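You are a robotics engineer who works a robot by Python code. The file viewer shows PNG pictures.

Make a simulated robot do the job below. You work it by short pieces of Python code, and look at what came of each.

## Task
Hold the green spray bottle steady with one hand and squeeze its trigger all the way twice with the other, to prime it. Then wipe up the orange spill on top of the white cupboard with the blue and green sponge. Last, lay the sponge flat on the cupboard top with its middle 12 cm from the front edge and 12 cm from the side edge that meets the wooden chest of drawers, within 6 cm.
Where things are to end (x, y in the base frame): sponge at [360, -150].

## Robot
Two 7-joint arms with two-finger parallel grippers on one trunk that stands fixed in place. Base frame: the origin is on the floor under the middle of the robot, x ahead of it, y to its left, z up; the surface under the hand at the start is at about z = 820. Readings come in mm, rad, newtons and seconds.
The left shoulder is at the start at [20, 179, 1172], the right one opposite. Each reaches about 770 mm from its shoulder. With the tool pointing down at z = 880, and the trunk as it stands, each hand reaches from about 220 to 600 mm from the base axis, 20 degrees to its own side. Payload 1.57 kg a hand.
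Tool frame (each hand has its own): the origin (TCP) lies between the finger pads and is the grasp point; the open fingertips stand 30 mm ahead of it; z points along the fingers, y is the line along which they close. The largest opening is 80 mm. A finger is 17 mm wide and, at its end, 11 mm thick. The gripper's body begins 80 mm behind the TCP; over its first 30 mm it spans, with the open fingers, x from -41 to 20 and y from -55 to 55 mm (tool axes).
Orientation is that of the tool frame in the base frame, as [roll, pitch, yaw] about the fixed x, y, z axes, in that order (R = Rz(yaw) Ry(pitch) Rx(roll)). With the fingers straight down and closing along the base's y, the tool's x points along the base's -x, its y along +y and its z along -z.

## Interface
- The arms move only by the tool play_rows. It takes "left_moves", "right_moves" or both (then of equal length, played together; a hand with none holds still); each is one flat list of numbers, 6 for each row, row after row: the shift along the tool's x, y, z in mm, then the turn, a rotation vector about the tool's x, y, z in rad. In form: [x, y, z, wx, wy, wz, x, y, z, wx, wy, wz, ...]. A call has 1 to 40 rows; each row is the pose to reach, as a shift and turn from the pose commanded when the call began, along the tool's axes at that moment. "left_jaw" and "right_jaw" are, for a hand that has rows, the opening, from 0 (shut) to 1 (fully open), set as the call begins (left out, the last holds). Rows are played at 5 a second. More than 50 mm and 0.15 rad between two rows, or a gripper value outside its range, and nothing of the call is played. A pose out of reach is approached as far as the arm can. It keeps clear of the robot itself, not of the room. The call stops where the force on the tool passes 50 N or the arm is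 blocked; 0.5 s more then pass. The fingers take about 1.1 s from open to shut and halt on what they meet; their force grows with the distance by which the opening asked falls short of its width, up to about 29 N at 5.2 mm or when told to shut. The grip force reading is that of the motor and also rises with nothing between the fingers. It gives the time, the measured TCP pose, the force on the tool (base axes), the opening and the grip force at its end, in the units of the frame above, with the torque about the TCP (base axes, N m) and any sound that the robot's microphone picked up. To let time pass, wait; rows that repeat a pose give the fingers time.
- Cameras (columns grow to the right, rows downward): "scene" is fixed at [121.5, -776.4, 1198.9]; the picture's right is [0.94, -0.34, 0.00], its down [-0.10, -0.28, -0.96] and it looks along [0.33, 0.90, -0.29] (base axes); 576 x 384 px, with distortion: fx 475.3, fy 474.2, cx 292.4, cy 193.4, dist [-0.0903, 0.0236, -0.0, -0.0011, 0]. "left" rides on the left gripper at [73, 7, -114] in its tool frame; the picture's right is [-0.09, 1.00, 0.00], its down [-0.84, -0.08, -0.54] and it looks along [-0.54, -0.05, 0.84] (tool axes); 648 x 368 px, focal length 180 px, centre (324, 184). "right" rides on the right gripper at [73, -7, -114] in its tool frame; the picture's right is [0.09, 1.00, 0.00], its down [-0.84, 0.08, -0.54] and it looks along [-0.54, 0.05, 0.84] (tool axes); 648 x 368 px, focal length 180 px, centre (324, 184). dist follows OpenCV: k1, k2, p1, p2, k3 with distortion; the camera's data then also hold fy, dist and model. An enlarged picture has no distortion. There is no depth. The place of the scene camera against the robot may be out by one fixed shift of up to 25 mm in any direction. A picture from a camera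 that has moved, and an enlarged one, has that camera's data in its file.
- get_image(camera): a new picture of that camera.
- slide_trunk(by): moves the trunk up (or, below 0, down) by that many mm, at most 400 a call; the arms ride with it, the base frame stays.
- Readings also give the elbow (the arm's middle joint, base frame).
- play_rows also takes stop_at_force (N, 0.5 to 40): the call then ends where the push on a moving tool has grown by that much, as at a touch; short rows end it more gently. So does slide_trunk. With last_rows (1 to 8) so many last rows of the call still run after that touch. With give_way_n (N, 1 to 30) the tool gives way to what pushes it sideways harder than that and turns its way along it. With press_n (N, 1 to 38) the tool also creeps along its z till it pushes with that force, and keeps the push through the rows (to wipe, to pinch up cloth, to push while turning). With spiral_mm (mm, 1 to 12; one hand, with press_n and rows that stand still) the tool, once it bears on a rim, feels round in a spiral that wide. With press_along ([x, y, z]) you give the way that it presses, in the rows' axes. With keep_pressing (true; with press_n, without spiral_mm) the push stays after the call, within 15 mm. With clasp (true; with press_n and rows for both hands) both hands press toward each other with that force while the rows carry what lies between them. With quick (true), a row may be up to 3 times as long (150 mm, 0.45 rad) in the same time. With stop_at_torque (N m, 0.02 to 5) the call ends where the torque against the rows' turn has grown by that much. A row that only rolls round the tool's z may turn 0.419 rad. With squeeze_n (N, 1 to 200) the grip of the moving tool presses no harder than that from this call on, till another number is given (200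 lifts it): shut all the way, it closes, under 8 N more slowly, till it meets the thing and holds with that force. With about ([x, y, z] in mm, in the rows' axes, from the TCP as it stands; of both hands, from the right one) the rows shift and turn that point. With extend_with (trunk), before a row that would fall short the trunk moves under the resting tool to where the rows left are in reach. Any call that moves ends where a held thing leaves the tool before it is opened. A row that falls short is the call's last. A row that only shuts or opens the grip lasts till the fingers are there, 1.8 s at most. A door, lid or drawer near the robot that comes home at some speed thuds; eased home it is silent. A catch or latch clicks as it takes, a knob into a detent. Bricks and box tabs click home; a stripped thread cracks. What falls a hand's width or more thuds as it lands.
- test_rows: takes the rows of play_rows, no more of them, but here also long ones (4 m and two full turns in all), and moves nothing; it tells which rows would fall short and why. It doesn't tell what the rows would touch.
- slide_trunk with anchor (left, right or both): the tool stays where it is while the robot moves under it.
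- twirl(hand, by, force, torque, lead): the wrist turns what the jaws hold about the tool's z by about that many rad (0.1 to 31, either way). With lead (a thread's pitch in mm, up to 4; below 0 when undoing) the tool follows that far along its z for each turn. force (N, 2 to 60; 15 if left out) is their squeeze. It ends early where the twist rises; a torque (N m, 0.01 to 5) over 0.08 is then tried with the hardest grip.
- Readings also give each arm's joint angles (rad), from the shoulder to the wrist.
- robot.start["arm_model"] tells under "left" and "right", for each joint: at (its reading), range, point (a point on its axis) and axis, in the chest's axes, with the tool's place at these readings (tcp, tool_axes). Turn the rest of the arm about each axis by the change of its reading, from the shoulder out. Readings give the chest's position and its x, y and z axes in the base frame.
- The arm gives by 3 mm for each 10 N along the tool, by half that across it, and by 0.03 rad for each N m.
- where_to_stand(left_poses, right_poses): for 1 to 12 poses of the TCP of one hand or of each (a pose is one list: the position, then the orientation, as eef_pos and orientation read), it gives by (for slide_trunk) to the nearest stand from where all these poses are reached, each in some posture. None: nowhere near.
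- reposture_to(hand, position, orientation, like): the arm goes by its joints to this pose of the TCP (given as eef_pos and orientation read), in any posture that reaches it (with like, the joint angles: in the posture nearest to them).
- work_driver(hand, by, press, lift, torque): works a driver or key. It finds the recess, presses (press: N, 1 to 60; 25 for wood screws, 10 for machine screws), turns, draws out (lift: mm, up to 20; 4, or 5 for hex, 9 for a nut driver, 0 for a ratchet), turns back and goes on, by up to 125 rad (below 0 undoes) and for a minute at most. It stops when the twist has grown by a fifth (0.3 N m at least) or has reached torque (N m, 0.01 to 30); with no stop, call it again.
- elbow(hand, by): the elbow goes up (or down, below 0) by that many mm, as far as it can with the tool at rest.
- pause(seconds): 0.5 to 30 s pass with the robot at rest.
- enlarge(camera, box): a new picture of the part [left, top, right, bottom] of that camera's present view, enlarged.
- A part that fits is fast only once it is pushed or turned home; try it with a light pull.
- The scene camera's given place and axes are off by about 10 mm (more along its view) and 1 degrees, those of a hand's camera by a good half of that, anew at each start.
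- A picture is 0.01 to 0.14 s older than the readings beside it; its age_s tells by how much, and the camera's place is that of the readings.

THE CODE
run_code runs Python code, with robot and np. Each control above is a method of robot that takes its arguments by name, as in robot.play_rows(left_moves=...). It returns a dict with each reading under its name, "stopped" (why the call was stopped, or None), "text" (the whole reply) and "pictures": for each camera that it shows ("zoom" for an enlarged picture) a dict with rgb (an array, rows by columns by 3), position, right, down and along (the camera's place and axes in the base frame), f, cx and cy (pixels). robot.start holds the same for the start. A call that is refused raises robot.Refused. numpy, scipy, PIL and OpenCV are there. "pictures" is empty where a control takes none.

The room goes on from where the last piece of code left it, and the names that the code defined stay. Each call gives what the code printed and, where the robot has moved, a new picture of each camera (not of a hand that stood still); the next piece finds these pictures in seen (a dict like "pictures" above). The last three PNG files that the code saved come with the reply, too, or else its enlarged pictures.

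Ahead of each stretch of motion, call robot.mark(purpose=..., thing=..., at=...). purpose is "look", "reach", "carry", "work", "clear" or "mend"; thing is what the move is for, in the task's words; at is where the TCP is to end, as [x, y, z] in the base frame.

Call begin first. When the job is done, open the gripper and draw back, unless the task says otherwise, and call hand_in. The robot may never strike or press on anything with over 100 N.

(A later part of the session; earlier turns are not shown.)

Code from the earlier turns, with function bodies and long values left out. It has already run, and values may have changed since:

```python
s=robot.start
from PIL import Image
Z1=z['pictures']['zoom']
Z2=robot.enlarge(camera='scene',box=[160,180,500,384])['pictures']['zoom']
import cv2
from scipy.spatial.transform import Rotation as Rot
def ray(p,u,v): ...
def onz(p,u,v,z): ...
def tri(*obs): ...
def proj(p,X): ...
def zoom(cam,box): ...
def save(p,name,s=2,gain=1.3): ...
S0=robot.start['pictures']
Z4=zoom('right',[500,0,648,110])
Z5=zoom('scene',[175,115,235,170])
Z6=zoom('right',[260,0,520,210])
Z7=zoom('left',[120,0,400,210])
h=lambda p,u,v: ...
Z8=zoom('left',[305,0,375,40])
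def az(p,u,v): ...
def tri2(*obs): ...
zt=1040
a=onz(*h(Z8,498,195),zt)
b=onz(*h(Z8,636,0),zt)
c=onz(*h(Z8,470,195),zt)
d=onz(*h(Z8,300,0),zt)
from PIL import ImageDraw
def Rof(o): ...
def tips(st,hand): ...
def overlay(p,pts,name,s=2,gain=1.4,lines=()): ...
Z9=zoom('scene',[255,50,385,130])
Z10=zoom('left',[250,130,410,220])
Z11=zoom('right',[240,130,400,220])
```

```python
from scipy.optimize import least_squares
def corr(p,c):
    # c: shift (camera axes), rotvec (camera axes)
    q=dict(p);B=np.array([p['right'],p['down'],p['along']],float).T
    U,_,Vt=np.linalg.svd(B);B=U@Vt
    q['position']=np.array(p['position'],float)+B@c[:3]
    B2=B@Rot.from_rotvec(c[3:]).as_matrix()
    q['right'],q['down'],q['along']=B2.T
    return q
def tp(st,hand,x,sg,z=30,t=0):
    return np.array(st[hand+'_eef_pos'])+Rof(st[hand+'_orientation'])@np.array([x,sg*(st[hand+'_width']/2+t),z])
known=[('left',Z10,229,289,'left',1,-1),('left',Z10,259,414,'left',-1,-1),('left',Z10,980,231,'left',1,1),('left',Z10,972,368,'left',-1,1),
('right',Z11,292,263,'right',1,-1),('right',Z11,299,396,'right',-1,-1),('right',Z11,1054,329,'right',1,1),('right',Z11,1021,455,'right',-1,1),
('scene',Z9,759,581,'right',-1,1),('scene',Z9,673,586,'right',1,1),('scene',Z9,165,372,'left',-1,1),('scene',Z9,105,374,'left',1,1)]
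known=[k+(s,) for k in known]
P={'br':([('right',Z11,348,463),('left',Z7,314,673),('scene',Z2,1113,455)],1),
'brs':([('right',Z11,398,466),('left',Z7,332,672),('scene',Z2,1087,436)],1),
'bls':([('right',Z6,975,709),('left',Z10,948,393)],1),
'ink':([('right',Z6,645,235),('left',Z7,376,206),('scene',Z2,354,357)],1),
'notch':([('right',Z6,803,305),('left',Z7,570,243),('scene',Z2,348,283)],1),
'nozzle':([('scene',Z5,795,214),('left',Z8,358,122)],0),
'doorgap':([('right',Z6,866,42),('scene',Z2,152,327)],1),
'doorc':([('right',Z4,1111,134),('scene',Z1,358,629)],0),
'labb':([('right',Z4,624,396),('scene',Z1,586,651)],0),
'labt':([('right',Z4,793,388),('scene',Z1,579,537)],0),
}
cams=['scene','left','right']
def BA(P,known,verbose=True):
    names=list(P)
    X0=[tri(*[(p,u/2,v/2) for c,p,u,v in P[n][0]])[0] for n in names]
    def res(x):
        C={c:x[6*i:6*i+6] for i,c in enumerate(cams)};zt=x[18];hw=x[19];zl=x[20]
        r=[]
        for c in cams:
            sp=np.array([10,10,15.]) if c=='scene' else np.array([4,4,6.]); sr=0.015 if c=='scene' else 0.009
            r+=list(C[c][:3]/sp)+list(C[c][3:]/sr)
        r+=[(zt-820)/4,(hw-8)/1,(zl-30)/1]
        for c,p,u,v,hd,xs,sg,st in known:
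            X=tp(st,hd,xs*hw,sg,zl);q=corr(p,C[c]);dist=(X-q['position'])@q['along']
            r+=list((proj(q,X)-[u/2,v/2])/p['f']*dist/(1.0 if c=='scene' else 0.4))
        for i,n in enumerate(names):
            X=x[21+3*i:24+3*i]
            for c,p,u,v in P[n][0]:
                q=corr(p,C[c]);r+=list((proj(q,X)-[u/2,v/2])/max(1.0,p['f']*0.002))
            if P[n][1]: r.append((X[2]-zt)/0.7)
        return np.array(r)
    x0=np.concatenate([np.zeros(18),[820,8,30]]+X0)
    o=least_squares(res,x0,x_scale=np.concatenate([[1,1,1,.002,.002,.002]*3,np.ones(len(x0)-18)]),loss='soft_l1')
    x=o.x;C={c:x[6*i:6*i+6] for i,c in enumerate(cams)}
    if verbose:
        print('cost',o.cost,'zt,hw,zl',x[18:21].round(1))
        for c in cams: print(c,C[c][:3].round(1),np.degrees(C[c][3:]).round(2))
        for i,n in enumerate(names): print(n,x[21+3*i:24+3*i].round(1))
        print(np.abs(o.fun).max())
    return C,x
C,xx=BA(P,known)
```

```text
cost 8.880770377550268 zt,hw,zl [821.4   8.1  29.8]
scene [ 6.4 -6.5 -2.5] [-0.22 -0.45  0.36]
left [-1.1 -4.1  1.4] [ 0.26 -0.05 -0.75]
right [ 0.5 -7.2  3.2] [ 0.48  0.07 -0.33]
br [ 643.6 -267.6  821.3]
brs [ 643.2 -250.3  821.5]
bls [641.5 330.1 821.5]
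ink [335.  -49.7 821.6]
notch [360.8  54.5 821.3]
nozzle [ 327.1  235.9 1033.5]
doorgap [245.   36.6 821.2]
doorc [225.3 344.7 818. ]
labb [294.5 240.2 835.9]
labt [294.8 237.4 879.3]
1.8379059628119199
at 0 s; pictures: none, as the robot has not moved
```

```python
cs=lambda p:corr(p,C['scene']);cl=lambda p:corr(p,C['left']);cr=lambda p:corr(p,C['right'])
ZT=821
for (u,v) in [(880,212),(750,265),(650,335),(580,400),(558,450),(563,495),(585,515)]:
    print('R',onz(*h(cr(Z4),u,v),ZT+2).round(1))
for (u,v) in [(385,380),(400,450),(450,535),(520,600),(580,630)]:
    print('L',onz(*h(cl(Z8),u,v),ZT+2).round(1))
for (u,v) in [(440,655),(460,672),(520,683),(580,686),(630,676),(649,655)]:
    print('S',onz(*h(cs(Z1),u,v),ZT+1).round(1))
q=cl(Z8);zt=1042
a=onz(*h(q,498,195),zt);b=onz(*h(q,636,0),zt);c=onz(*h(q,470,195),zt);d=onz(*h(q,300,0),zt)
print(a,b,np.degrees(np.arctan2(*(a-b)[1::-1])),np.degrees(np.arctan2(*(c-d)[1::-1]))-90)
print('nozzle',tri(h(cs(Z5),795,214),h(q,358,122)))
print('trigger tip far corner',tri(h(cs(Z5),758,562),h(q,587,230)))
print('room corner',tri2(h(cl(S0['left']),1000,498),h(cs(S0['scene']),628,250)))
def onplane(p,u,v,X0,nrm):
    o,d=ray(p,u,v);nrm=np.array(nrm,float);return o+d*((np.array(X0)-o)@nrm)/(d@nrm)
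for y in (505,):
    print('sill back',onplane(*h(cs(Z1),327,139),[0,y,0],[0,1,0]))
for y in (440,460,480):
    print('sill front',onplane(*h(cs(Z1),355,172),[0,y,0],[0,1,0]),onplane(*h(cs(Z1),357,232),[0,y,0],[0,1,0]))
# neck axis azimuth
for (u,v) in [(505,460),(512,560)]:
    o,d=az(*h(cs(Z5),u,v));print(o,d,[ (o+d*(y-o[1])/d[1]).round(1) for y in (270,280,290)])
# sponge
for nm,a,b,c in [('fl',(590,142),(281,528),(775,383)),('fr',(785,205),(382,541),(741,317)),('br',(690,458),(404,650),(915,307)),('bl',(500,405),(318,640),(958,368))]:
    print(nm,tri(h(cr(Z11),*a),h(cl(Z7),*b),h(cs(Z2),*c)))
```

```text
R [247.4 291.5 823. ]
R [261.4 265.4 823. ]
R [278.7 249.7 823. ]
R [294.8 241.2 823. ]
R [306.9 243.7 823. ]
R [317.4 253.5 823. ]
R [321.6 264.  823. ]
L [301.4 239.6 823. ]
L [306.7 240.7 823. ]
L [313.6 245.2 823. ]
L [319.2 252.  823. ]
L [322.  257.9 823. ]
S [249.2 293.7 822. ]
S [253.5 272.7 822. ]
S [272.2 253.3 822. ]
S [292.  242.5 822. ]
S [310.9 246.1 822. ]
S [321.9 265.6 822. ]
[ 331.94700241  242.26051946 1042.        ] [ 325.80870491  249.05828316 1042.        ] -47.91834952186274 -44.416095638623965
nozzle (array([ 326.5,  236. , 1033.6]), [0.6, 0.6])
trigger tip far corner (array([320.4, 250.7, 975.3]), [0.6, 0.6])
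room corner [657.2478067  510.26304527]
sill back [243.45183648 505.         980.00118719]
sill front [247.34904376 440.         977.44078576] [246.18525027 440.         953.10731169]
sill front [249.31824859 460.         973.69322193] [248.13536178 460.         948.96053041]
sill front [251.28745342 480.         969.94565809] [250.0854733  480.         944.81374913]
[ 127.32023421 -779.05865437] [0.1470948 0.9891224] [array([283.3, 270. ]), array([284.8, 280. ]), array([286.3, 290. ])]
[ 127.32023421 -779.05865437] [0.14713276 0.98911675] [array([283.4, 270. ]), array([284.9, 280. ]), array([286.3, 290. ])]
fl (array([ 507. , -190.3,  847.4]), [0.2, 1.0, 1.1])
fr (array([ 522.4, -128.5,  848.6]), [3.4, 2.7, 2.9])
br (array([ 611.2, -151.4,  851.5]), [1.2, 1.4, 2.5])
bl (array([ 595.8, -212.8,  850.2]), [0.8, 0.5, 1.3])
at 0 s; pictures: none, as the robot has not moved
```

```python
B0=np.array([284.6,278.,0]);psi=np.radians(-45)
n=np.array([np.cos(psi),np.sin(psi),0]);sv=np.array([-np.sin(psi),np.cos(psi),0]);ez=np.array([0,0,1.])
def bf(X): X=np.array(X)-B0;return np.array([X@n,X@sv,X[2]]).round(1)
def fb(a,b,z): return B0+a*n+b*sv+z*ez
q=cs(Z5)
for nm,u,v,so in [('nozzle hole',795,214,0),('noz near bot',768,268,-8),('noz far bot',817,250,8),('trig tip near front',714,577,-6),('trig tip far front',758,562,6),('trig tip near back',691,572,-6),('trig knee near front',718,445,-6),('trig knee far',766,445,6),('trig top near front',683,292,-6),('trig top far',722,280,6),('trig top near back',637,304,-6),('beak near bottom',295,391,-13),('beak rear',265,360,-13),('head top',680,140,-13),('head bottom',525,335,-13),('head front bottom',672,292,-13)]:
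    print(nm,bf(onplane(*h(q,u,v),B0+so*sv,sv)))
vd=np.array([0.147,0.989,0])
for nm,u,v in [('collar L top',401,402),('collar R top',605,392),('collar L bot',406,510),('collar R bot',610,502),('neck L',430,530),('neck R',595,525),('neck L low',437,655),('neck R low',603,645)]:
    X=onplane(*h(q,u,v),B0,vd);print(nm,((X-B0)@[0.989,-0.147,0]).round(1),X[2].round(1))
q=cs(Z1)
for nm,u,v in [('body L',426,460),('body R',636,455),('L',432,590),('R',647,580),('L',440,655),('R',650,650)]:
    X=onplane(*h(q,u,v),B0,vd);print(nm,((X-B0)@[0.989,-0.147,0]).round(1),X[2].round(1))
# spill outline
for Z,f in ((Z6,cr),(Z7,cl)):
    im=Z['rgb'].astype(int);m=((im[...,0]-im[...,2])>25).astype(np.uint8)
    nlab,lab=cv2.connectedComponents(m);u,v=proj(f(Z),[335,55,ZT]).astype(int)
    cn=max(cv2.findContours((lab==lab[v,u]).astype(np.uint8),cv2.RETR_EXTERNAL,cv2.CHAIN_APPROX_NONE)[0],key=len)[:,0]
    W=np.array([onz(f(Z),a,b,ZT) for a,b in cn]);print(W.min(0),W.max(0),W.mean(0))
spill=W
```

```text
nozzle hole [  58.6    0.  1033.6]
noz near bot [  58.4   -8.  1026.4]
noz far bot [  57.     8.  1026.5]
trig tip near front [ 43.5  -6.  975.3]
trig tip far front [ 43.9   6.  975.3]
trig tip near back [ 39.2  -6.  975.7]
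trig knee near front [ 45.8  -6.  996.9]
trig knee far [ 46.7   6.  994.7]
trig top near front [  40.8   -6.  1021. ]
trig top far [  40.     6.  1020.9]
trig top near back [  31.9   -6.  1018.5]
beak near bottom [ -31.1  -13.  1001. ]
beak rear [ -36.7  -13.  1005.6]
head top [  46.8  -13.  1046.5]
head bottom [  15.   -13.  1013.5]
head front bottom [  43.6  -13.  1022.4]
collar L top -15.9 999.9
collar R top 16.6 1000.0
collar L bot -16.4 982.2
collar R bot 16.3 981.8
neck L -12.8 978.7
neck R 13.6 978.1
neck L low -13.1 957.8
neck R low 13.7 958.0
body L -36.5 900.4
body R 38.3 897.4
L -38.0 851.0
R 39.8 849.0
L -36.9 825.7
R 39.4 821.5
[297.37370258   6.19304347 821.        ] [366.08588458  89.19832641 821.        ] [331.53764477  46.32395898 821.        ]
[297.96101089   8.45212117 821.        ] [366.36213137  90.9224917  821.        ] [331.88787002  49.42651486 821.        ]
at 0 s; pictures: none, as the robot has not moved
```

```python
AM=s['arm_model']
def fk(hand,q,cz=1172.8):
    m=AM[hand];T=np.eye(4);pts=[]
    for i in range(7):
        a=np.array(m['axis'][i]);a=a/np.linalg.norm(a);p=np.array(m['point'][i])
        pts.append((T[:3,:3]@p+T[:3,3]))
        R=Rot.from_rotvec(a*(q[i]-m['at'][i])).as_matrix();M=np.eye(4);M[:3,:3]=R;M[:3,3]=p-R@p;T=T@M
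    off=np.array([0,0,cz])
    return T[:3,:3]@np.array(m['tcp'])+T[:3,3]+off,T[:3,:3]@np.array(m['tool_axes']).T,np.array(pts)+off
def ik(hand,Pp,R,q0,cz=1172.8,w=0.5):
    rg=np.array(AM[hand]['range'])
    def r(q):
        p,Rr,_=fk(hand,q,cz);return np.concatenate([p-Pp,200*Rot.from_matrix(Rr@R.T).as_rotvec(),w*(q-q0)])
    o=least_squares(r,np.clip(q0,rg[:,0]+1e-3,rg[:,1]-1e-3),bounds=(rg[:,0],rg[:,1]))
    return o.x,np.linalg.norm(o.fun[:6])
def frame(zdir,xhint):
    z=np.array(zdir,float);z/=np.linalg.norm(z);x=xhint-z*(z@xhint);x/=np.linalg.norm(x);return np.array([x,np.cross(z,x),z]).T
def eul(R): return Rot.from_matrix(R).as_euler('xyz')
def Rsq(th): th=np.radians(th);return frame(-sv*np.cos(th)-ez*np.sin(th),ez-sv*0.5)
def Rho(th): th=np.radians(th);return frame(-n*np.cos(th)-ez*np.sin(th),ez-n*0.5)
rng=np.random.default_rng(0)
def sols(hand,Pp,R,cz,N=25):
    rg=np.array(AM[hand]['range']);out=[]
    for k in range(N):
        q0=np.array(AM[hand]['at'])+rng.normal(0,0.7,7)*(k>0)
        q,e=ik(hand,Pp,R,q0,cz,0.2)
        if e<1: out.append((np.min(np.minimum(q-rg[:,0],rg[:,1]-q)),q))
    out.sort(key=lambda a:-a[0]);return out
for cz in (1172.8,1130,1090):
    for th in (30,35,40):
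        o=sols('left',fb(12,0,975),Rsq(th),cz,10)
        print('L',cz,th,(o[0][0].round(2),o[0][1].round(2),fk('left',o[0][1],cz)[2][3].round()) if o else None)
    for th in (15,25,35):
        o=sols('right',fb(0,0,872),Rho(th),cz,10)
        print('R',cz,th,(o[0][0].round(2),o[0][1].round(2),fk('right',o[0][1],cz)[2][3].round()) if o else None)
for thl,thr in ((30,20),(35,25),(30,30)):
    print(robot.where_to_stand(left_poses=[list(fb(12,0,975))+list(eul(Rsq(thl)))],right_poses=[list(fb(0,0,872))+list(eul(Rho(thr)))])['text'])
```

```text
L 1172.8 30 (np.float64(0.23), array([ 1.8 ,  1.08, -2.26,  1.39,  2.63, -1.77,  0.89]), array([ 177.,  425., 1192.]))
L 1172.8 35 (np.float64(0.15), array([ 1.38,  1.18, -1.57,  1.46,  2.36, -1.85,  1.12]), array([ 154.,  438., 1147.]))
L 1172.8 40 (np.float64(0.29), array([ 1.73,  1.19, -2.  ,  1.54,  2.41, -1.72,  1.06]), array([ 153.,  440., 1182.]))
R 1172.8 15 None
R 1172.8 25 (np.float64(0.04), array([ 1.08, -0.37, -1.56,  0.53, -0.79,  1.3 , -1.77]), array([ 251.,  -49., 1049.]))
R 1172.8 35 (np.float64(0.09), array([ 1.1 , -0.31, -1.48,  0.74, -1.07,  1.23, -1.55]), array([ 260.,  -63., 1052.]))
L 1130 30 (np.float64(0.17), array([ 1.9 ,  1.11, -2.22,  1.43,  2.64, -1.84,  0.99]), array([ 166.,  431., 1161.]))
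L 1130 35 (np.float64(0.17), array([ 1.79,  1.18, -1.99,  1.5 ,  2.51, -1.84,  1.1 ]), array([ 154.,  439., 1148.]))
L 1130 40 (np.float64(0.27), array([ 2.04,  1.16, -2.27,  1.56,  2.53, -1.74,  1.06]), array([ 150.,  437., 1175.]))
R 1130 15 (np.float64(0.07), array([ 1.11, -0.33, -1.58,  0.57, -0.57,  1.34, -1.81]), array([ 259.,  -58., 1012.]))
R 1130 25 (np.float64(0.13), array([ 1.12, -0.27, -1.47,  0.77, -0.87,  1.26, -1.6 ]), array([ 267.,  -74., 1015.]))
R 1130 35 (np.float64(0.14), array([ 1.2 , -0.26, -1.52,  0.89, -0.99,  1.2 , -1.44]), array([ 276.,  -77., 1032.]))
L 1090 30 (np.float64(0.07), array([ 1.87,  1.16, -2.02,  1.45,  2.63, -1.94,  1.14]), array([ 157.,  436., 1119.]))
L 1090 35 (np.float64(0.17), array([ 2.16,  1.11, -2.39,  1.5 ,  2.67, -1.83,  1.04]), array([ 154.,  431., 1155.]))
L 1090 40 (np.float64(0.2), array([ 2.17,  1.15, -2.32,  1.56,  2.58, -1.81,  1.11]), array([ 145.,  436., 1153.]))
R 1090 15 (np.float64(0.15), array([ 1.21, -0.25, -1.61,  0.77, -0.5 ,  1.26, -1.71]), array([277., -80., 991.]))
R 1090 25 (np.float64(0.17), array([ 1.16, -0.23, -1.38,  0.9 , -0.93,  1.27, -1.47]), array([276., -85., 984.]))
R 1090 35 (np.float64(0.17), array([ 1.29, -0.23, -1.52,  0.98, -0.93,  1.19, -1.36]), array([ 287.,  -85., 1016.]))
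by: -100.0
by: -100.0
by: -100.0
at 0 s; pictures: scene
```

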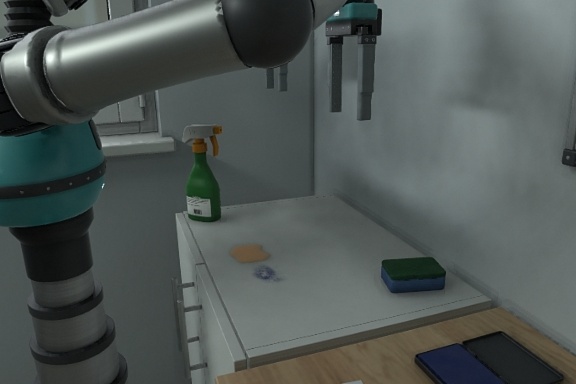

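```python
from scipy.spatial.transform import Slerp
def pose(st,hand): return np.array(st[hand+'_eef_pos'],float),Rof(st[hand+'_orientation'])
def rows_from(p0,path):
    P0,R0=p0;out=[]
    for Pp,R in path: out+=list(R0.T@(Pp-P0))+list(Rot.from_matrix(R0.T@R).as_rotvec())
    return [float(round(v,4)) for v in out]
def ease(N,a=0.25):
    t=np.linspace(0,1,1001);v=np.minimum(1,np.minimum(t,1-t)/a+0.15);c=np.cumsum(v);c=(c-c[0])/(c[-1]-c[0])
    return np.interp(np.arange(1,N+1)/N,t,c)
def bez(pts,t):
    pts=[np.array(p,float) for p in pts]
    while len(pts)>1: pts=[(1-t)*a+t*b for a,b in zip(pts[:-1],pts[1:])]
    return pts[0]
def path(p0,p1,N,via=(),rt=(0,1)):
    sl=Slerp([0,1],Rot.from_matrix([p0[1],p1[1]]))
    return [(bez([p0[0],*via,p1[0]],t),sl(np.clip((t-rt[0])/(rt[1]-rt[0]),0,1)).as_matrix()) for t in ease(N)]
def steps(p0,pa):
    L=[p0]+pa
    return round(max(np.linalg.norm(a[0]-b[0]) for a,b in zip(L,L[1:])),1),round(max(Rot.from_matrix(a[1].T@b[1]).magnitude() for a,b in zip(L,L[1:])),3)
def sim(hand,pa,q,cz):
    rg=np.array(AM[hand]['range'])
    for Pp,R in pa:
        q,e=ik(hand,Pp,R,q,cz,0.5);pts=fk(hand,q,cz)[2]
        print(hand,Pp.round(),round(e,1),q.round(2),'elbow',pts[3].round(),'wrist',pts[5].round())
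    return q
dz=np.array([0,0,-100.])
pl=pose(s,'left');pr=pose(s,'right');pl=(pl[0]+dz,pl[1]);pr=(pr[0]+dz,pr[1])
Lpre=(fb(15,58,1020),Rsq(52));Rpre=(fb(98,0,908),Rho(27))
Lfin=(fb(15,3,976),Rsq(38));Rfin=(fb(10,0,870),Rho(15))
pa=path(pl,Lpre,14);pb=path(pr,Rpre,14);print(steps(pl,pa),steps(pr,pb))
q=sim('left',pa[1::2]+path(Lpre,Lfin,4),np.array(s['left_joint angles']),1072.8)
q=sim('right',pb[1::2]+path(Rpre,Rfin,4),np.array(s['right_joint angles']),1072.8)
print(robot.where_to_stand(left_poses=[list(p[0])+list(eul(p[1])) for p in (Lpre,Lfin)],right_poses=[list(p[0])+list(eul(p[1])) for p in (Rpre,Rfin)])['text'])
# outermost elbow on the swivel circle
for p in (Lpre,Lfin):
    W=p[0]-210*p[1][:,2];S=np.array([20,179.2,1072.8]);d=np.linalg.norm(W-S);u=(W-S)/d
    a=(292.6**2-270.4**2+d*d)/(2*d);r=np.sqrt(292.6**2-a*a);print('max elbow y',(S+a*u)[1]+r*np.sqrt(1-u[1]**2))
Zw=zoom('scene',[70,60,200,180]);save(Zw,'a.png',gain=1.6)
```

```text
(np.float64(12.4), 0.089) (np.float64(35.8), 0.116)
left [ 441.  233. 1044.] 0.0 [ 1.86  0.77 -1.39  1.36  1.76 -2.01  0.72] elbow [ 238.  362. 1143.] wrist [ 451.  238. 1254.]
left [ 423.  246. 1040.] 0.0 [ 1.91  0.82 -1.5   1.34  1.89 -2.01  0.81] elbow [ 226.  372. 1148.] wrist [ 453.  262. 1247.]
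left [ 403.  261. 1035.] 0.0 [ 1.97  0.87 -1.62  1.33  2.03 -2.01  0.89] elbow [ 213.  384. 1152.] wrist [ 452.  291. 1237.]
left [ 383.  275. 1031.] 0.0 [ 2.02  0.93 -1.74  1.32  2.15 -2.01  0.97] elbow [ 199.  396. 1153.] wrist [ 449.  322. 1224.]
left [ 363.  289. 1026.] 0.0 [ 2.07  0.99 -1.87  1.32  2.27 -2.01  1.05] elbow [ 184.  408. 1153.] wrist [ 443.  354. 1209.]
left [ 345.  302. 1022.] 0.0 [ 2.13  1.05 -2.    1.32  2.38 -2.01  1.11] elbow [ 168.  419. 1152.] wrist [ 433.  385. 1193.]
left [ 336.  308. 1020.] 0.0 [ 2.16  1.07 -2.07  1.32  2.42 -2.01  1.14] elbow [ 161.  423. 1151.] wrist [ 428.  400. 1185.]
left [ 329.  301. 1011.] 0.0 [ 2.14  1.09 -2.08  1.36  2.46 -1.99  1.16] elbow [ 158.  427. 1146.] wrist [ 426.  398. 1171.]
left [317. 289. 998.] 0.0 [ 2.11  1.12 -2.09  1.42  2.51 -1.96  1.17] elbow [ 154.  431. 1137.] wrist [ 422.  394. 1146.]
left [305. 277. 985.] 0.0 [ 2.07  1.15 -2.1   1.48  2.55 -1.92  1.18] elbow [ 151.  435. 1128.] wrist [ 417.  390. 1122.]
left [297. 270. 976.] 0.0 [ 2.05  1.16 -2.11  1.51  2.58 -1.9   1.18] elbow [ 149.  437. 1123.] wrist [ 414.  386. 1105.]
right [ 424. -143. 1032.] 0.0 [ 1.77  0.62 -1.28  1.47 -1.35  2.   -2.15] elbow [ 267. -326. 1130.] wrist [ 440. -150. 1241.]
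right [ 411.  -81. 1010.] 0.0 [ 1.7   0.48 -1.29  1.38 -1.23  1.96 -1.94] elbow [ 287. -290. 1116.] wrist [ 461. -107. 1212.]
right [398. -15. 987.] 0.0 [ 1.62  0.35 -1.29  1.27 -1.12  1.88 -1.77] elbow [ 302. -252. 1096.] wrist [ 479.  -63. 1174.]
right [385.  52. 963.] 0.0 [ 1.53  0.21 -1.28  1.16 -1.04  1.78 -1.63] elbow [ 310. -214. 1070.] wrist [ 490.  -21. 1130.]
right [372. 118. 940.] 0.0 [ 1.43  0.08 -1.28  1.04 -0.98  1.67 -1.53] elbow [ 311. -175. 1041.] wrist [ 494.   19. 1079.]
right [360. 180. 918.] 0.0 [ 1.33 -0.05 -1.26  0.9  -0.94  1.55 -1.48] elbow [ 303. -136. 1013.] wrist [ 491.   58. 1028.]
right [354. 209. 908.] 0.0 [ 1.29 -0.12 -1.26  0.82 -0.92  1.5  -1.48] elbow [ 297. -116. 1001.] wrist [ 486.   76. 1003.]
right [342. 221. 901.] 0.0 [ 1.25 -0.14 -1.25  0.84 -0.92  1.47 -1.48] elbow [ 293. -112.  991.] wrist [477.  86. 988.]
right [323. 240. 889.] 0.0 [ 1.18 -0.17 -1.25  0.84 -0.91  1.42 -1.5 ] elbow [ 285. -103.  975.] wrist [461. 101. 964.]
right [304. 259. 877.] 0.0 [ 1.12 -0.21 -1.25  0.83 -0.9   1.39 -1.53] elbow [275. -92. 960.] wrist [446. 117. 940.]
right [292. 271. 870.] 0.0 [ 1.08 -0.24 -1.25  0.81 -0.89  1.37 -1.55] elbow [268. -83. 951.] wrist [435. 128. 924.]
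by: None
max elbow y 427.99548353178506
max elbow y 440.9330831690015
at 0 s; pictures: scene, a.png
```

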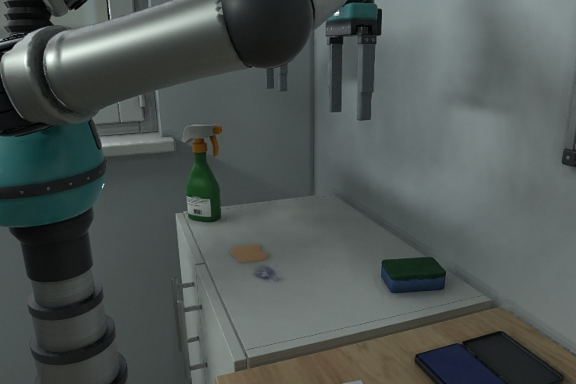

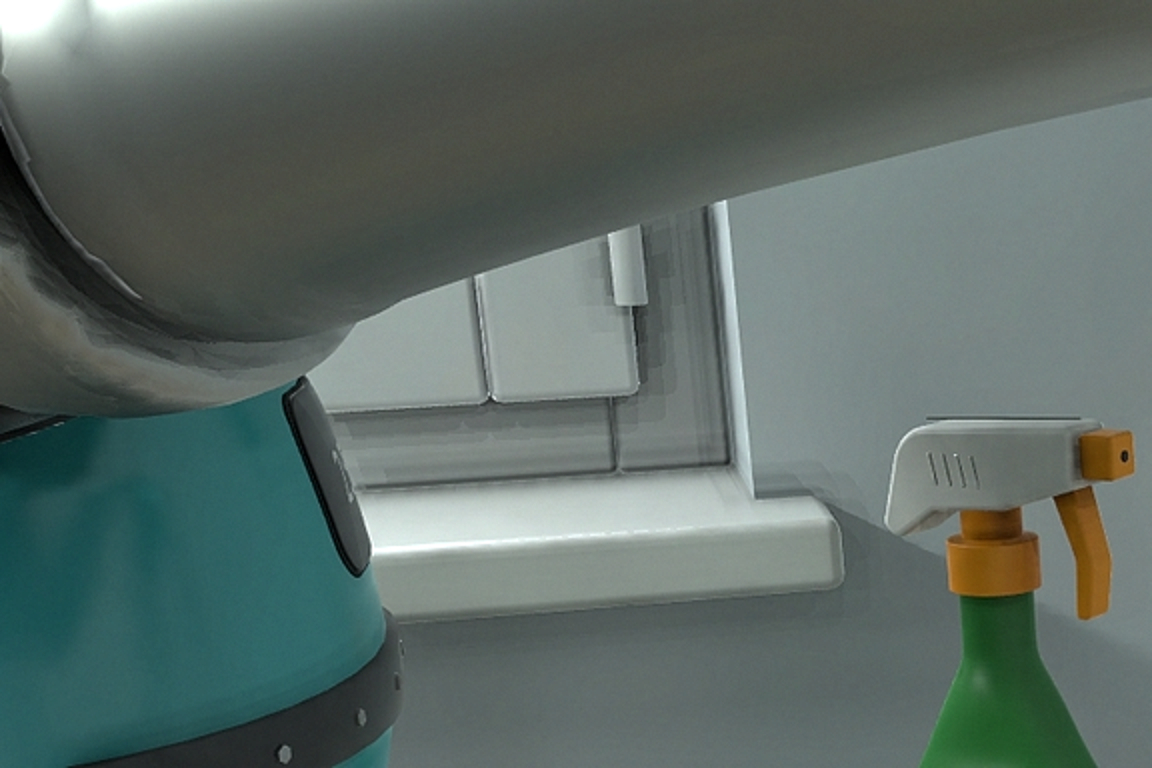

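```python
pv=lambda p:[float(v) for v in list(p[0])+list(eul(p[1]))]
def wts(L=(),R=()):
    k={}
    if L:k['left_poses']=[pv(p) for p in L]
    if R:k['right_poses']=[pv(p) for p in R]
    return robot.where_to_stand(**k)['text']
print('Lpre',wts(L=[Lpre]),'Lfin',wts(L=[Lfin]),'Rpre',wts(R=[Rpre]),'Rfin',wts(R=[Rfin]))
for th in (15,20,25):
    for nn in (0,10):
        print(th,nn,wts(R=[(fb(nn,0,870),Rho(th))]),wts(L=[Lfin],R=[(fb(nn,0,870),Rho(th))]))
for th in (27,35,45):
    print('pre',th,wts(R=[(fb(90,0,908),Rho(th))]))
```

```text
Lpre by: 0.0 Lfin by: 0.0 Rpre by: -200.0 Rfin by: -200.0
15 0 by: -200.0 by: -200.0
15 10 by: -200.0 by: -200.0
20 0 by: -200.0 by: -100.0
20 10 by: -200.0 by: -100.0
25 0 by: -100.0 by: -100.0
25 10 by: -100.0 by: -100.0
pre 27 by: -100.0
pre 35 by: -100.0
pre 45 by: -100.0
at 0 s; pictures: scene
```

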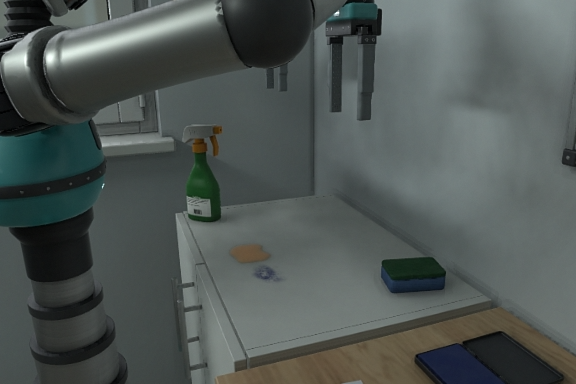

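```python
Lpre=(fb(15,58,1012),Rsq(48));Rpre=(fb(92,0,905),Rho(27))
Lfin=(fb(15,3,976),Rsq(38));Rfin=(fb(10,0,870),Rho(17))
for d in (-100,-120,-140,-160):
    dz=np.array([0,0,d*1.]);pl=pose(s,'left');pr=pose(s,'right');pl=(pl[0]+dz,pl[1]);pr=(pr[0]+dz,pr[1])
    pa=path(pl,Lpre,14)+path(Lpre,Lfin,5);pb=path(pr,Rpre,14)+path(Rpre,Rfin,5)
    print(d,robot.test_rows(left_moves=rows_from(pl,pa),right_moves=rows_from(pr,pb))['text'])
```

```text
-100 every row is in reach
-120 every row is in reach
-140 every row is in reach
-160 left hand would fall short: row 12, 13, 14, 15 (row 12: joint 3, 6 at its end (1 is at the shoulder); short by 3.0 mm and 0.017 rad; another posture of the arm reaches the last pose; with extend_with the robot looks for a place from which the rows are in reach)
at 0 s; pictures: scene
```

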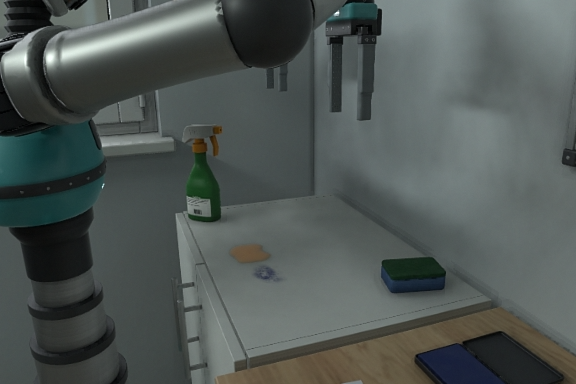

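```python
def show(r):
    print('stopped',r['stopped'],'t',r['clock'])
    for hd in ('left','right'):
        if hd+'_eef_pos' in r: print(hd,r[hd+'_eef_pos'],bf(r[hd+'_eef_pos']),r[hd+'_orientation'],'F',r[hd+'_contact_force'],'M',r[hd+'_moment'],'w',r[hd+'_width'],'g',r[hd+'_gripper_force'],'q',r[hd+'_joint angles'],'elb',r[hd+'_elbow'])
    print('chest',r.get('chest position'),[l for l in r['text'].split('\n') if not l.startswith(('left_','right_','chest','clock','trunk'))])
robot.mark(purpose='reach',thing='green spray bottle',at=[float(v) for v in Rpre[0]])
r=robot.slide_trunk(by=-110);show(r)
pl=pose(r,'left');pr=pose(r,'right')
pa=path(pl,Lpre,14);pb=path(pr,Rpre,14);print(steps(pl,pa),steps(pr,pb))
r=robot.play_rows(left_moves=rows_from(pl,pa),right_moves=rows_from(pr,pb),left_jaw=1,right_jaw=1);show(r)
s1=r
```

```text
stopped None t 1.9
left [451.3, 227.5, 1036.8] [ 153.6   82.2 1036.8] [-3.14, -0.001, -3.141] F [0.2, -0.8, -0.8] M [0.0, 0.0, 0.02] w 80.1 g 0.1 q [1.84, 0.737, -1.342, 1.354, 1.691, -2.011, 0.667] elb [240.1, 354.5, 1129.5]
right [429.3, -170.7, 1034.3] [ 419.6 -215.  1034.3] [-3.141, 0.0, -3.141] F [0.6, 0.2, 0.2] M [-0.04, 0.04, 0.0] w 80.5 g 0.0 q [1.796, 0.679, -1.278, 1.504, -1.408, 2.012, -2.253] elb [255.1, -340.4, 1126.0]
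chest [0.1, 0.5, 1061.4] []
(np.float64(12.5), 0.092) (np.float64(36.0), 0.116)
stopped None t 5.2
left [336.7, 307.0, 1011.5] [  16.3   57.3 1011.5] [-3.137, -0.73, -2.361] F [-0.7, -0.2, 0.6] M [-0.02, 0.05, -0.01] w 80.1 g 0.1 q [2.21, 1.033, -2.196, 1.265, 2.515, -2.014, 1.082] elb [166.0, 418.4, 1150.2]
right [350.8, 213.1, 902.4] [9.270e+01 9.000e-01 9.024e+02] [-3.134, -1.099, 2.351] F [-1.6, -1.0, 0.4] M [0.0, 0.01, -0.03] w 80.5 g 0.0 q [1.393, -0.113, -1.477, 0.829, -0.681, 1.421, -1.531] elb [299.4, -119.3, 1011.9]
chest [0.1, 0.6, 1061.3] ["left joints allow a turn about the tool's z of: [4.014, -1.92]", "right joints allow a turn about the tool's z of: [4.887, -1.571]"]
at 5 s; pictures: scene, right, left
```

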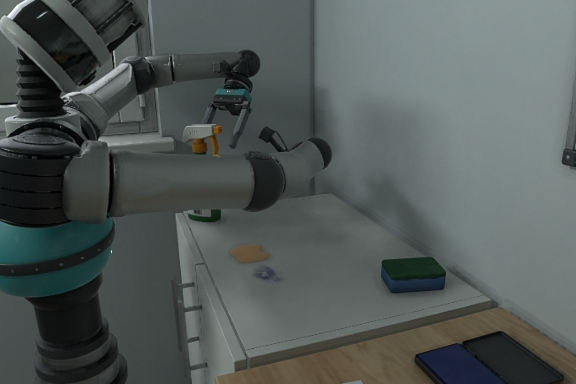

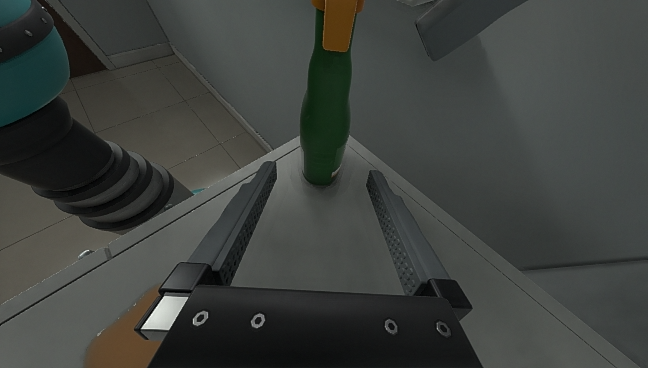

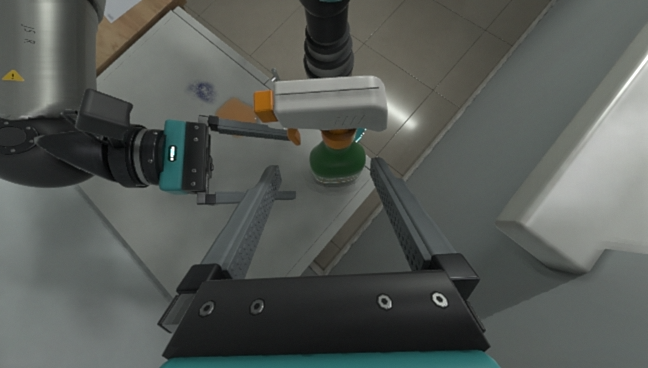

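```python
def ring(a,b,z,p=2.5,N=60):
    t=np.linspace(0,2*np.pi,N);return [fb(a*np.sign(np.cos(u))*abs(np.cos(u))**(2/p),b*np.sign(np.sin(u))*abs(np.sin(u))**(2/p),z) for u in t]
def model():
    L=[ring(42,26,824),ring(42,26,898),ring(16.3,16.3,982,2),ring(16.3,16.3,1000,2)]
    for so in(-6,6): L.append([fb(40.5,so,1021),fb(46.3,so,996),fb(43.7,so,975.3),fb(39,so,975.5)])
    L.append([fb(43.7,-6,975.3),fb(43.7,6,975.3)])
    L.append([fb(58,-8,1026),fb(58,8,1026),fb(58,8,1042),fb(58,-8,1042),fb(58,-8,1026)])
    L.append([fb(46,0,1047),fb(-25,0,1047)])
    return L
Y1=zoom('right',[250,0,410,200]);Y2=zoom('left',[240,60,400,200]);Y3=zoom('scene',[175,95,295,175])
overlay(cr(Y1),[],'a.png',lines=model(),gain=1.6);overlay(cl(Y2),[],'b.png',lines=model());overlay(cs(Y3),tips(s1,'left'),'c.png',lines=model(),gain=1.6)
```

```text
at 5 s; pictures: a.png, b.png, c.png
```

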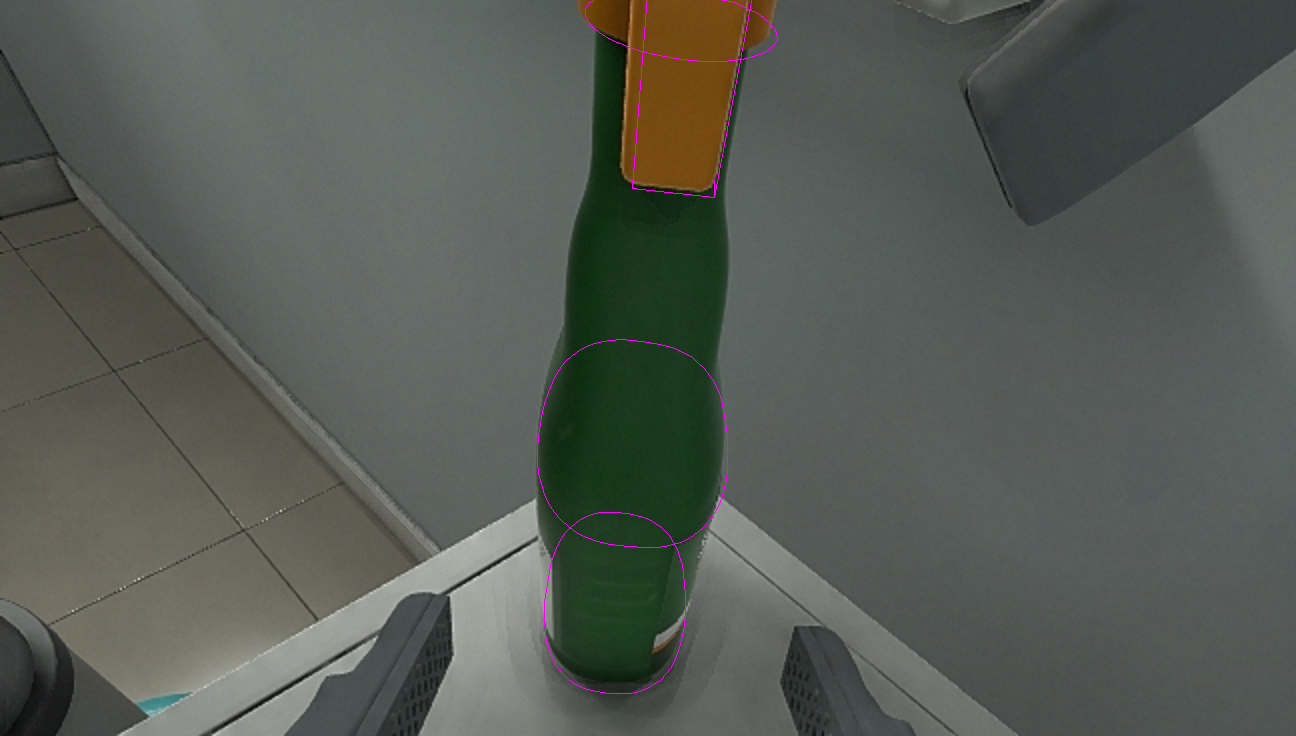

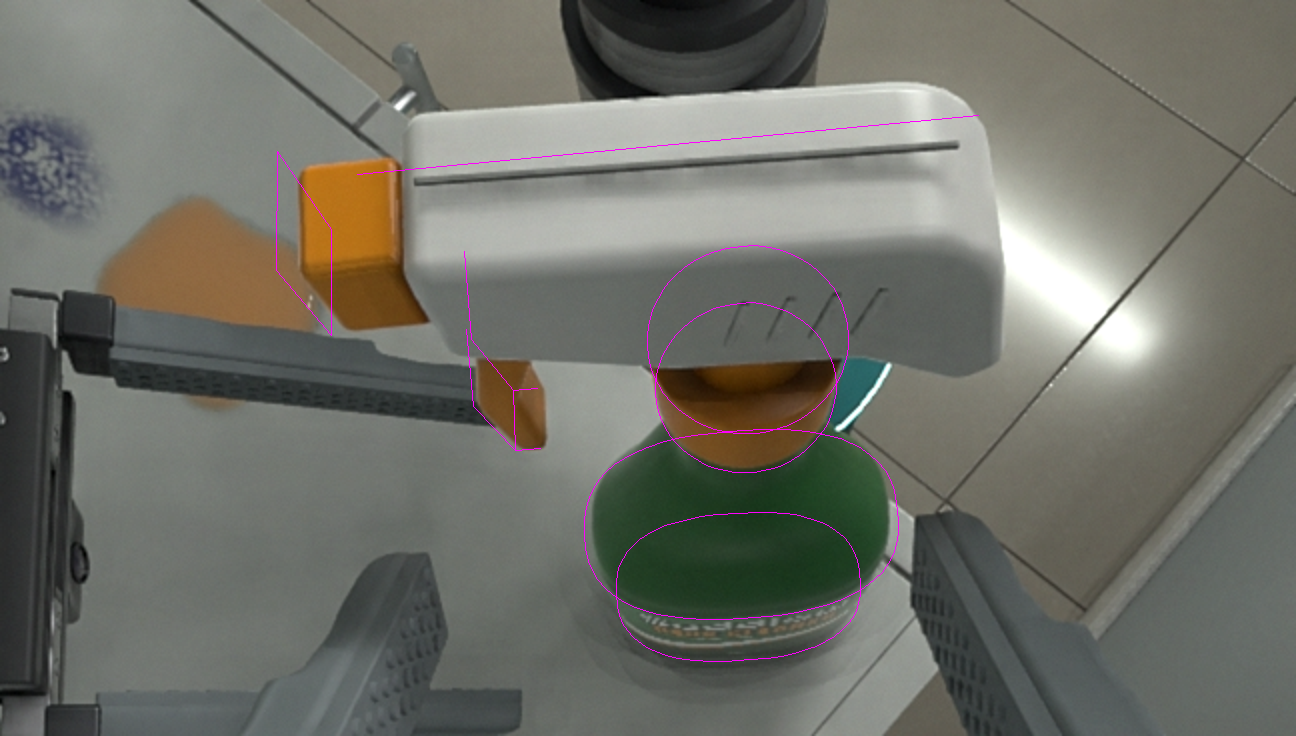

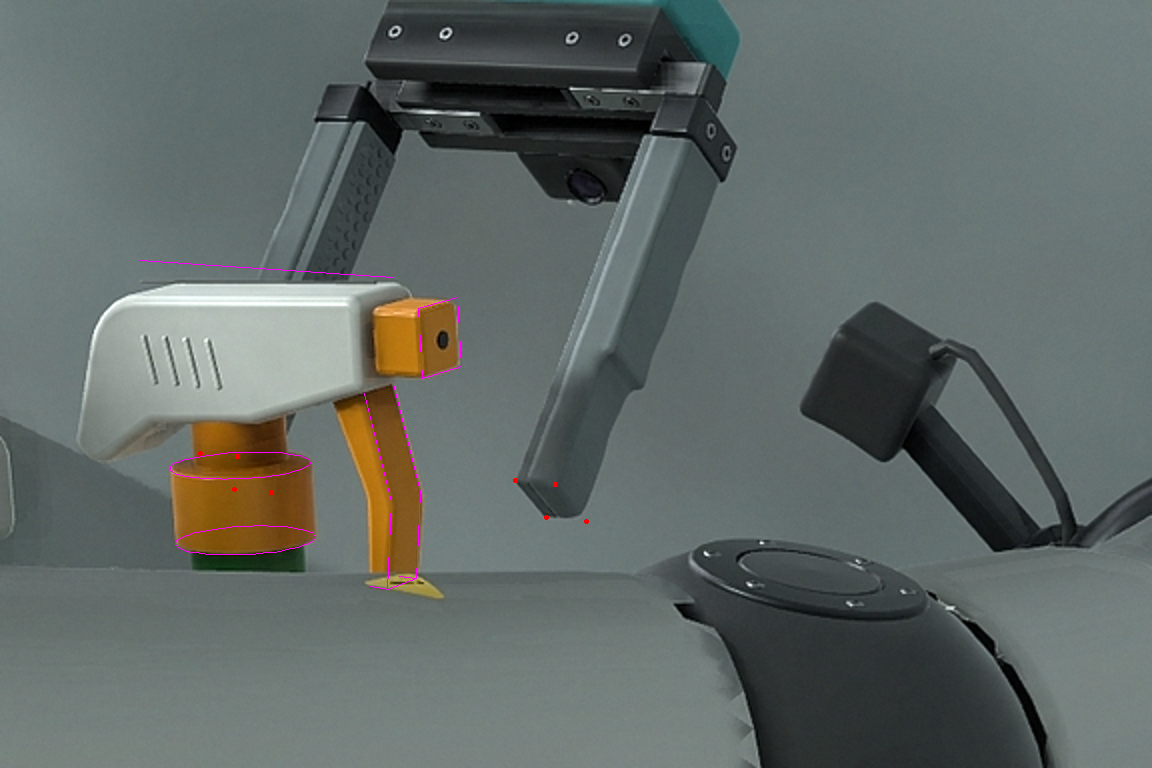

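```python
psi=np.radians(-45.8);n=np.array([np.cos(psi),np.sin(psi),0]);sv=np.array([-np.sin(psi),np.cos(psi),0])
Lfin=(fb(14.5,3,976.5),Rsq(38));Rfin=(fb(11,0,870),Rho(17))
robot.mark(purpose='reach',thing='green spray bottle',at=[float(v) for v in Rfin[0]])
pr=pose(r,'right');pb=path(pr,Rfin,6)
r=robot.play_rows(right_moves=rows_from(pr,pb),right_jaw=1);show(r)
if r['stopped'] is None and np.linalg.norm(np.array(r['right_eef_pos'])-Rfin[0])<4:
    r=robot.play_rows(right_moves=[0]*6,right_jaw=0);show(r)
s2=r
Y3=zoom('scene',[165,100,305,230]);overlay(cs(Y3),[],'c.png',lines=model(),gain=1.6)
Y2=zoom('left',[200,60,400,220]);overlay(cl(Y2),[],'b.png',lines=model())
```

```text
stopped None t 6.8
left [336.8, 306.8, 1011.5] [  15.7   57.5 1011.5] [-3.139, -0.73, -2.362] F [-0.7, 0.3, 0.0] M [-0.03, 0.01, -0.01] w 80.1 g 0.2 q [2.208, 1.031, -2.194, 1.265, 2.515, -2.014, 1.082] elb [167.2, 416.7, 1150.1]
right [291.5, 269.6, 869.9] [ 10.8  -0.9 869.9] [3.126, -1.273, 2.358] F [0.8, -0.3, -0.9] M [-0.02, 0.01, -0.01] w 80.5 g 0.1 q [1.21, -0.185, -1.463, 0.904, -0.674, 1.244, -1.566] elb [286.0, -95.6, 965.7]
chest [0.1, 0.6, 1061.3] ["right joints allow a turn about the tool's z of: [5.061, -1.571]"]
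stopped None t 8.0
left [336.8, 306.7, 1011.5] [  15.8   57.4 1011.5] [-3.139, -0.73, -2.362] F [-1.2, -0.5, -0.2] M [0.03, 0.0, -0.03] w 80.1 g 0.0 q [2.208, 1.031, -2.194, 1.265, 2.515, -2.014, 1.082] elb [167.2, 416.7, 1150.1]
right [291.9, 269.5, 870.2] [ 1.120e+01 -7.000e-01  8.702e+02] [3.123, -1.272, 2.362] F [0.1, -0.1, -0.1] M [0.01, 0.0, 0.02] w 50.6 g 29.2 q [1.21, -0.187, -1.461, 0.902, -0.674, 1.246, -1.566] elb [286.0, -95.6, 965.7]
chest [0.1, 0.5, 1061.3] ["right joints allow a turn about the tool's z of: [5.061, -1.571]"]
at 8 s; pictures: scene, right, c.png, b.png
```

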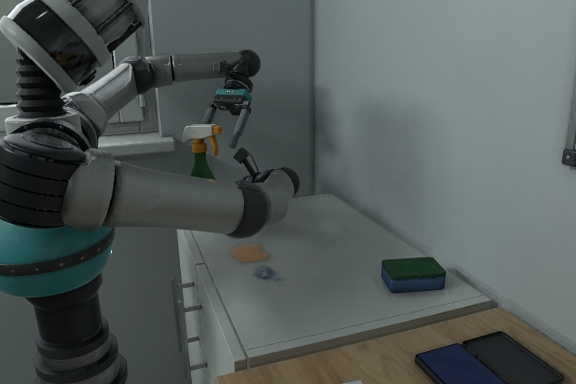

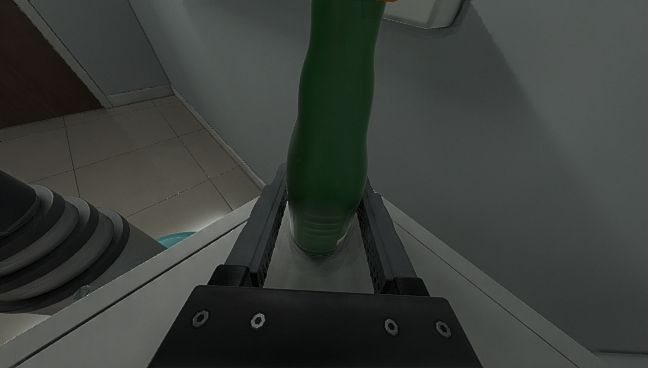

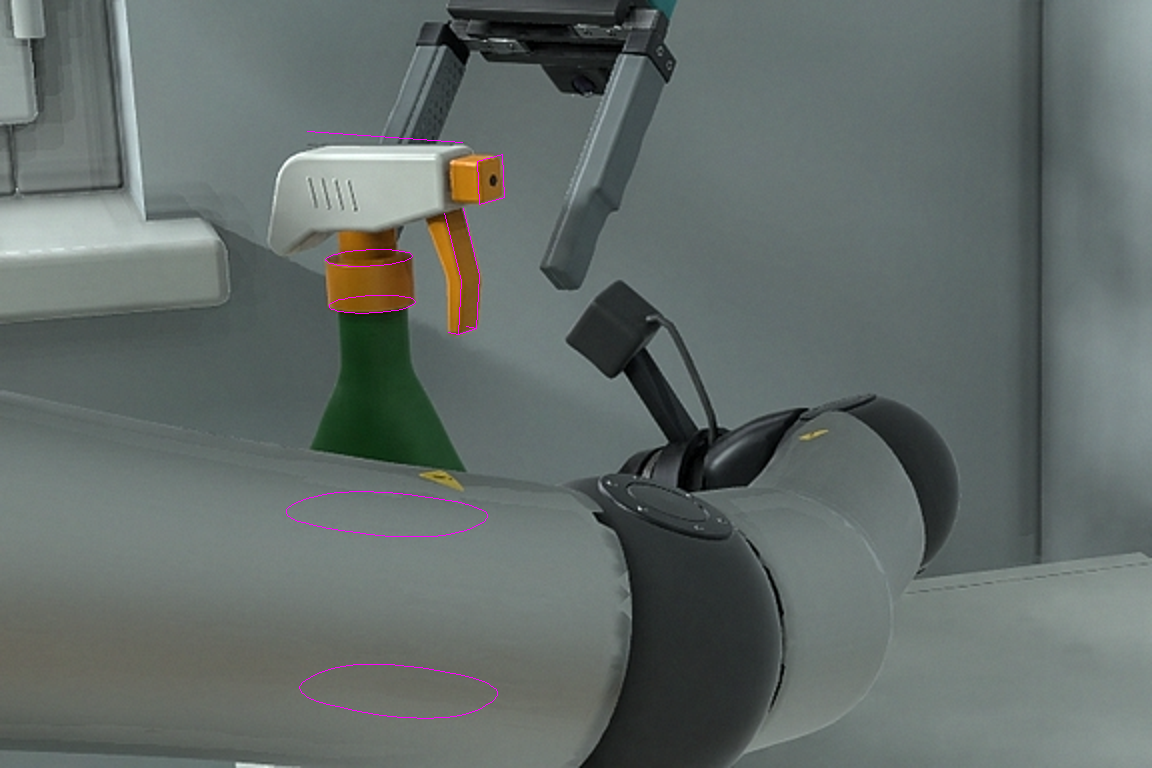

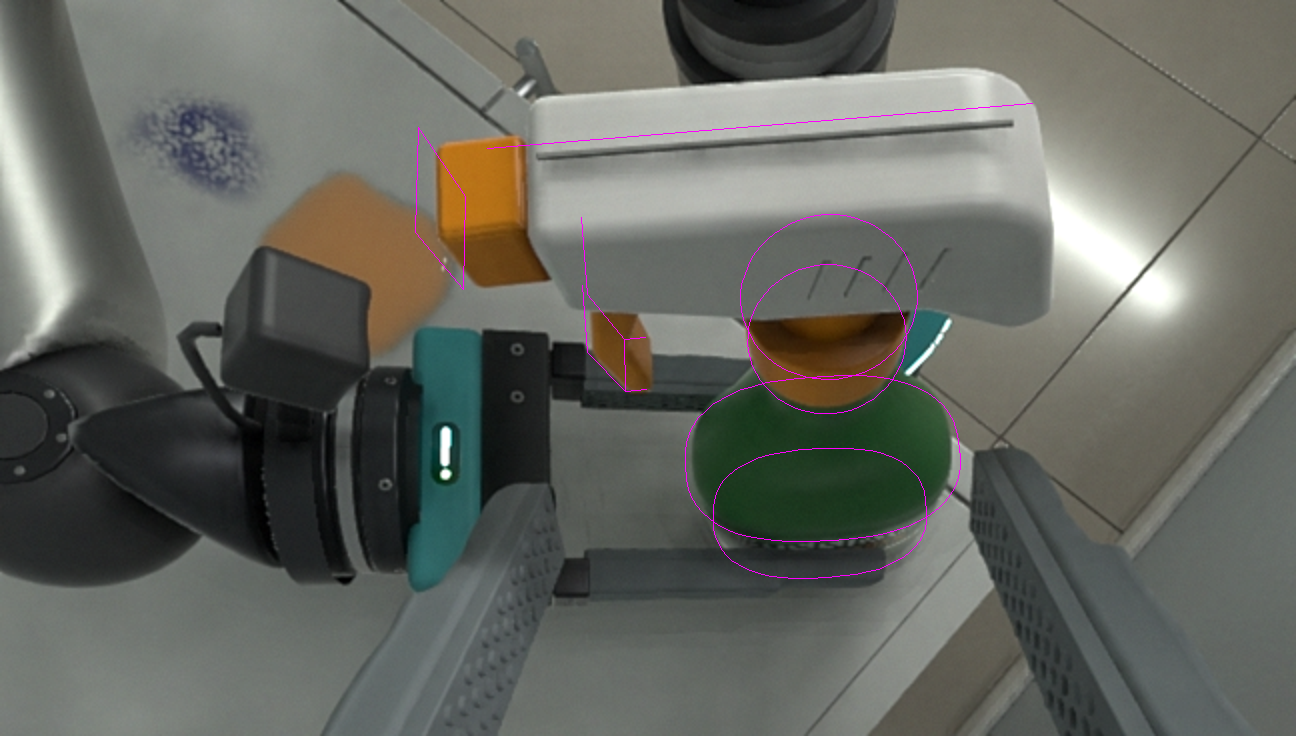

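```python
pl=pose(r,'left');pa=path(pl,Lfin,6)
t=robot.test_rows(left_moves=rows_from(pl,pa))['text'];print(t)
if t.startswith('every'):
    robot.mark(purpose='reach',thing='trigger of the green spray bottle',at=[float(v) for v in Lfin[0]])
    r=robot.play_rows(left_moves=rows_from(pl,pa),left_jaw=1);show(r)
s3=r
Y3=zoom('scene',[175,115,250,180]);overlay(cs(Y3),[],'c.png',lines=model(),gain=1.6)
Y2=zoom('left',[230,80,410,240]);overlay(cl(Y2),[],'b.png',lines=model())
```

```text
every row is in reach
stopped None t 9.6
left [295.4, 271.1, 973.8] [ 12.5   2.9 973.8] [3.136, -0.907, -2.358] F [-0.8, 0.4, 0.9] M [0.0, -0.02, 0.0] w 80.1 g 0.1 q [2.135, 1.147, -2.201, 1.508, 2.611, -1.906, 1.166] elb [148.1, 435.3, 1120.7]
right [292.0, 269.5, 870.2] [ 1.130e+01 -6.000e-01  8.702e+02] [3.123, -1.272, 2.362] F [-0.3, -0.7, 0.0] M [0.03, 0.01, 0.05] w 50.6 g 29.6 q [1.21, -0.187, -1.461, 0.902, -0.674, 1.246, -1.566] elb [286.0, -95.6, 965.7]
chest [0.2, 0.5, 1061.3] ["left joints allow a turn about the tool's z of: [4.189, -1.92]"]
at 10 s; pictures: scene, left, c.png, b.png
```

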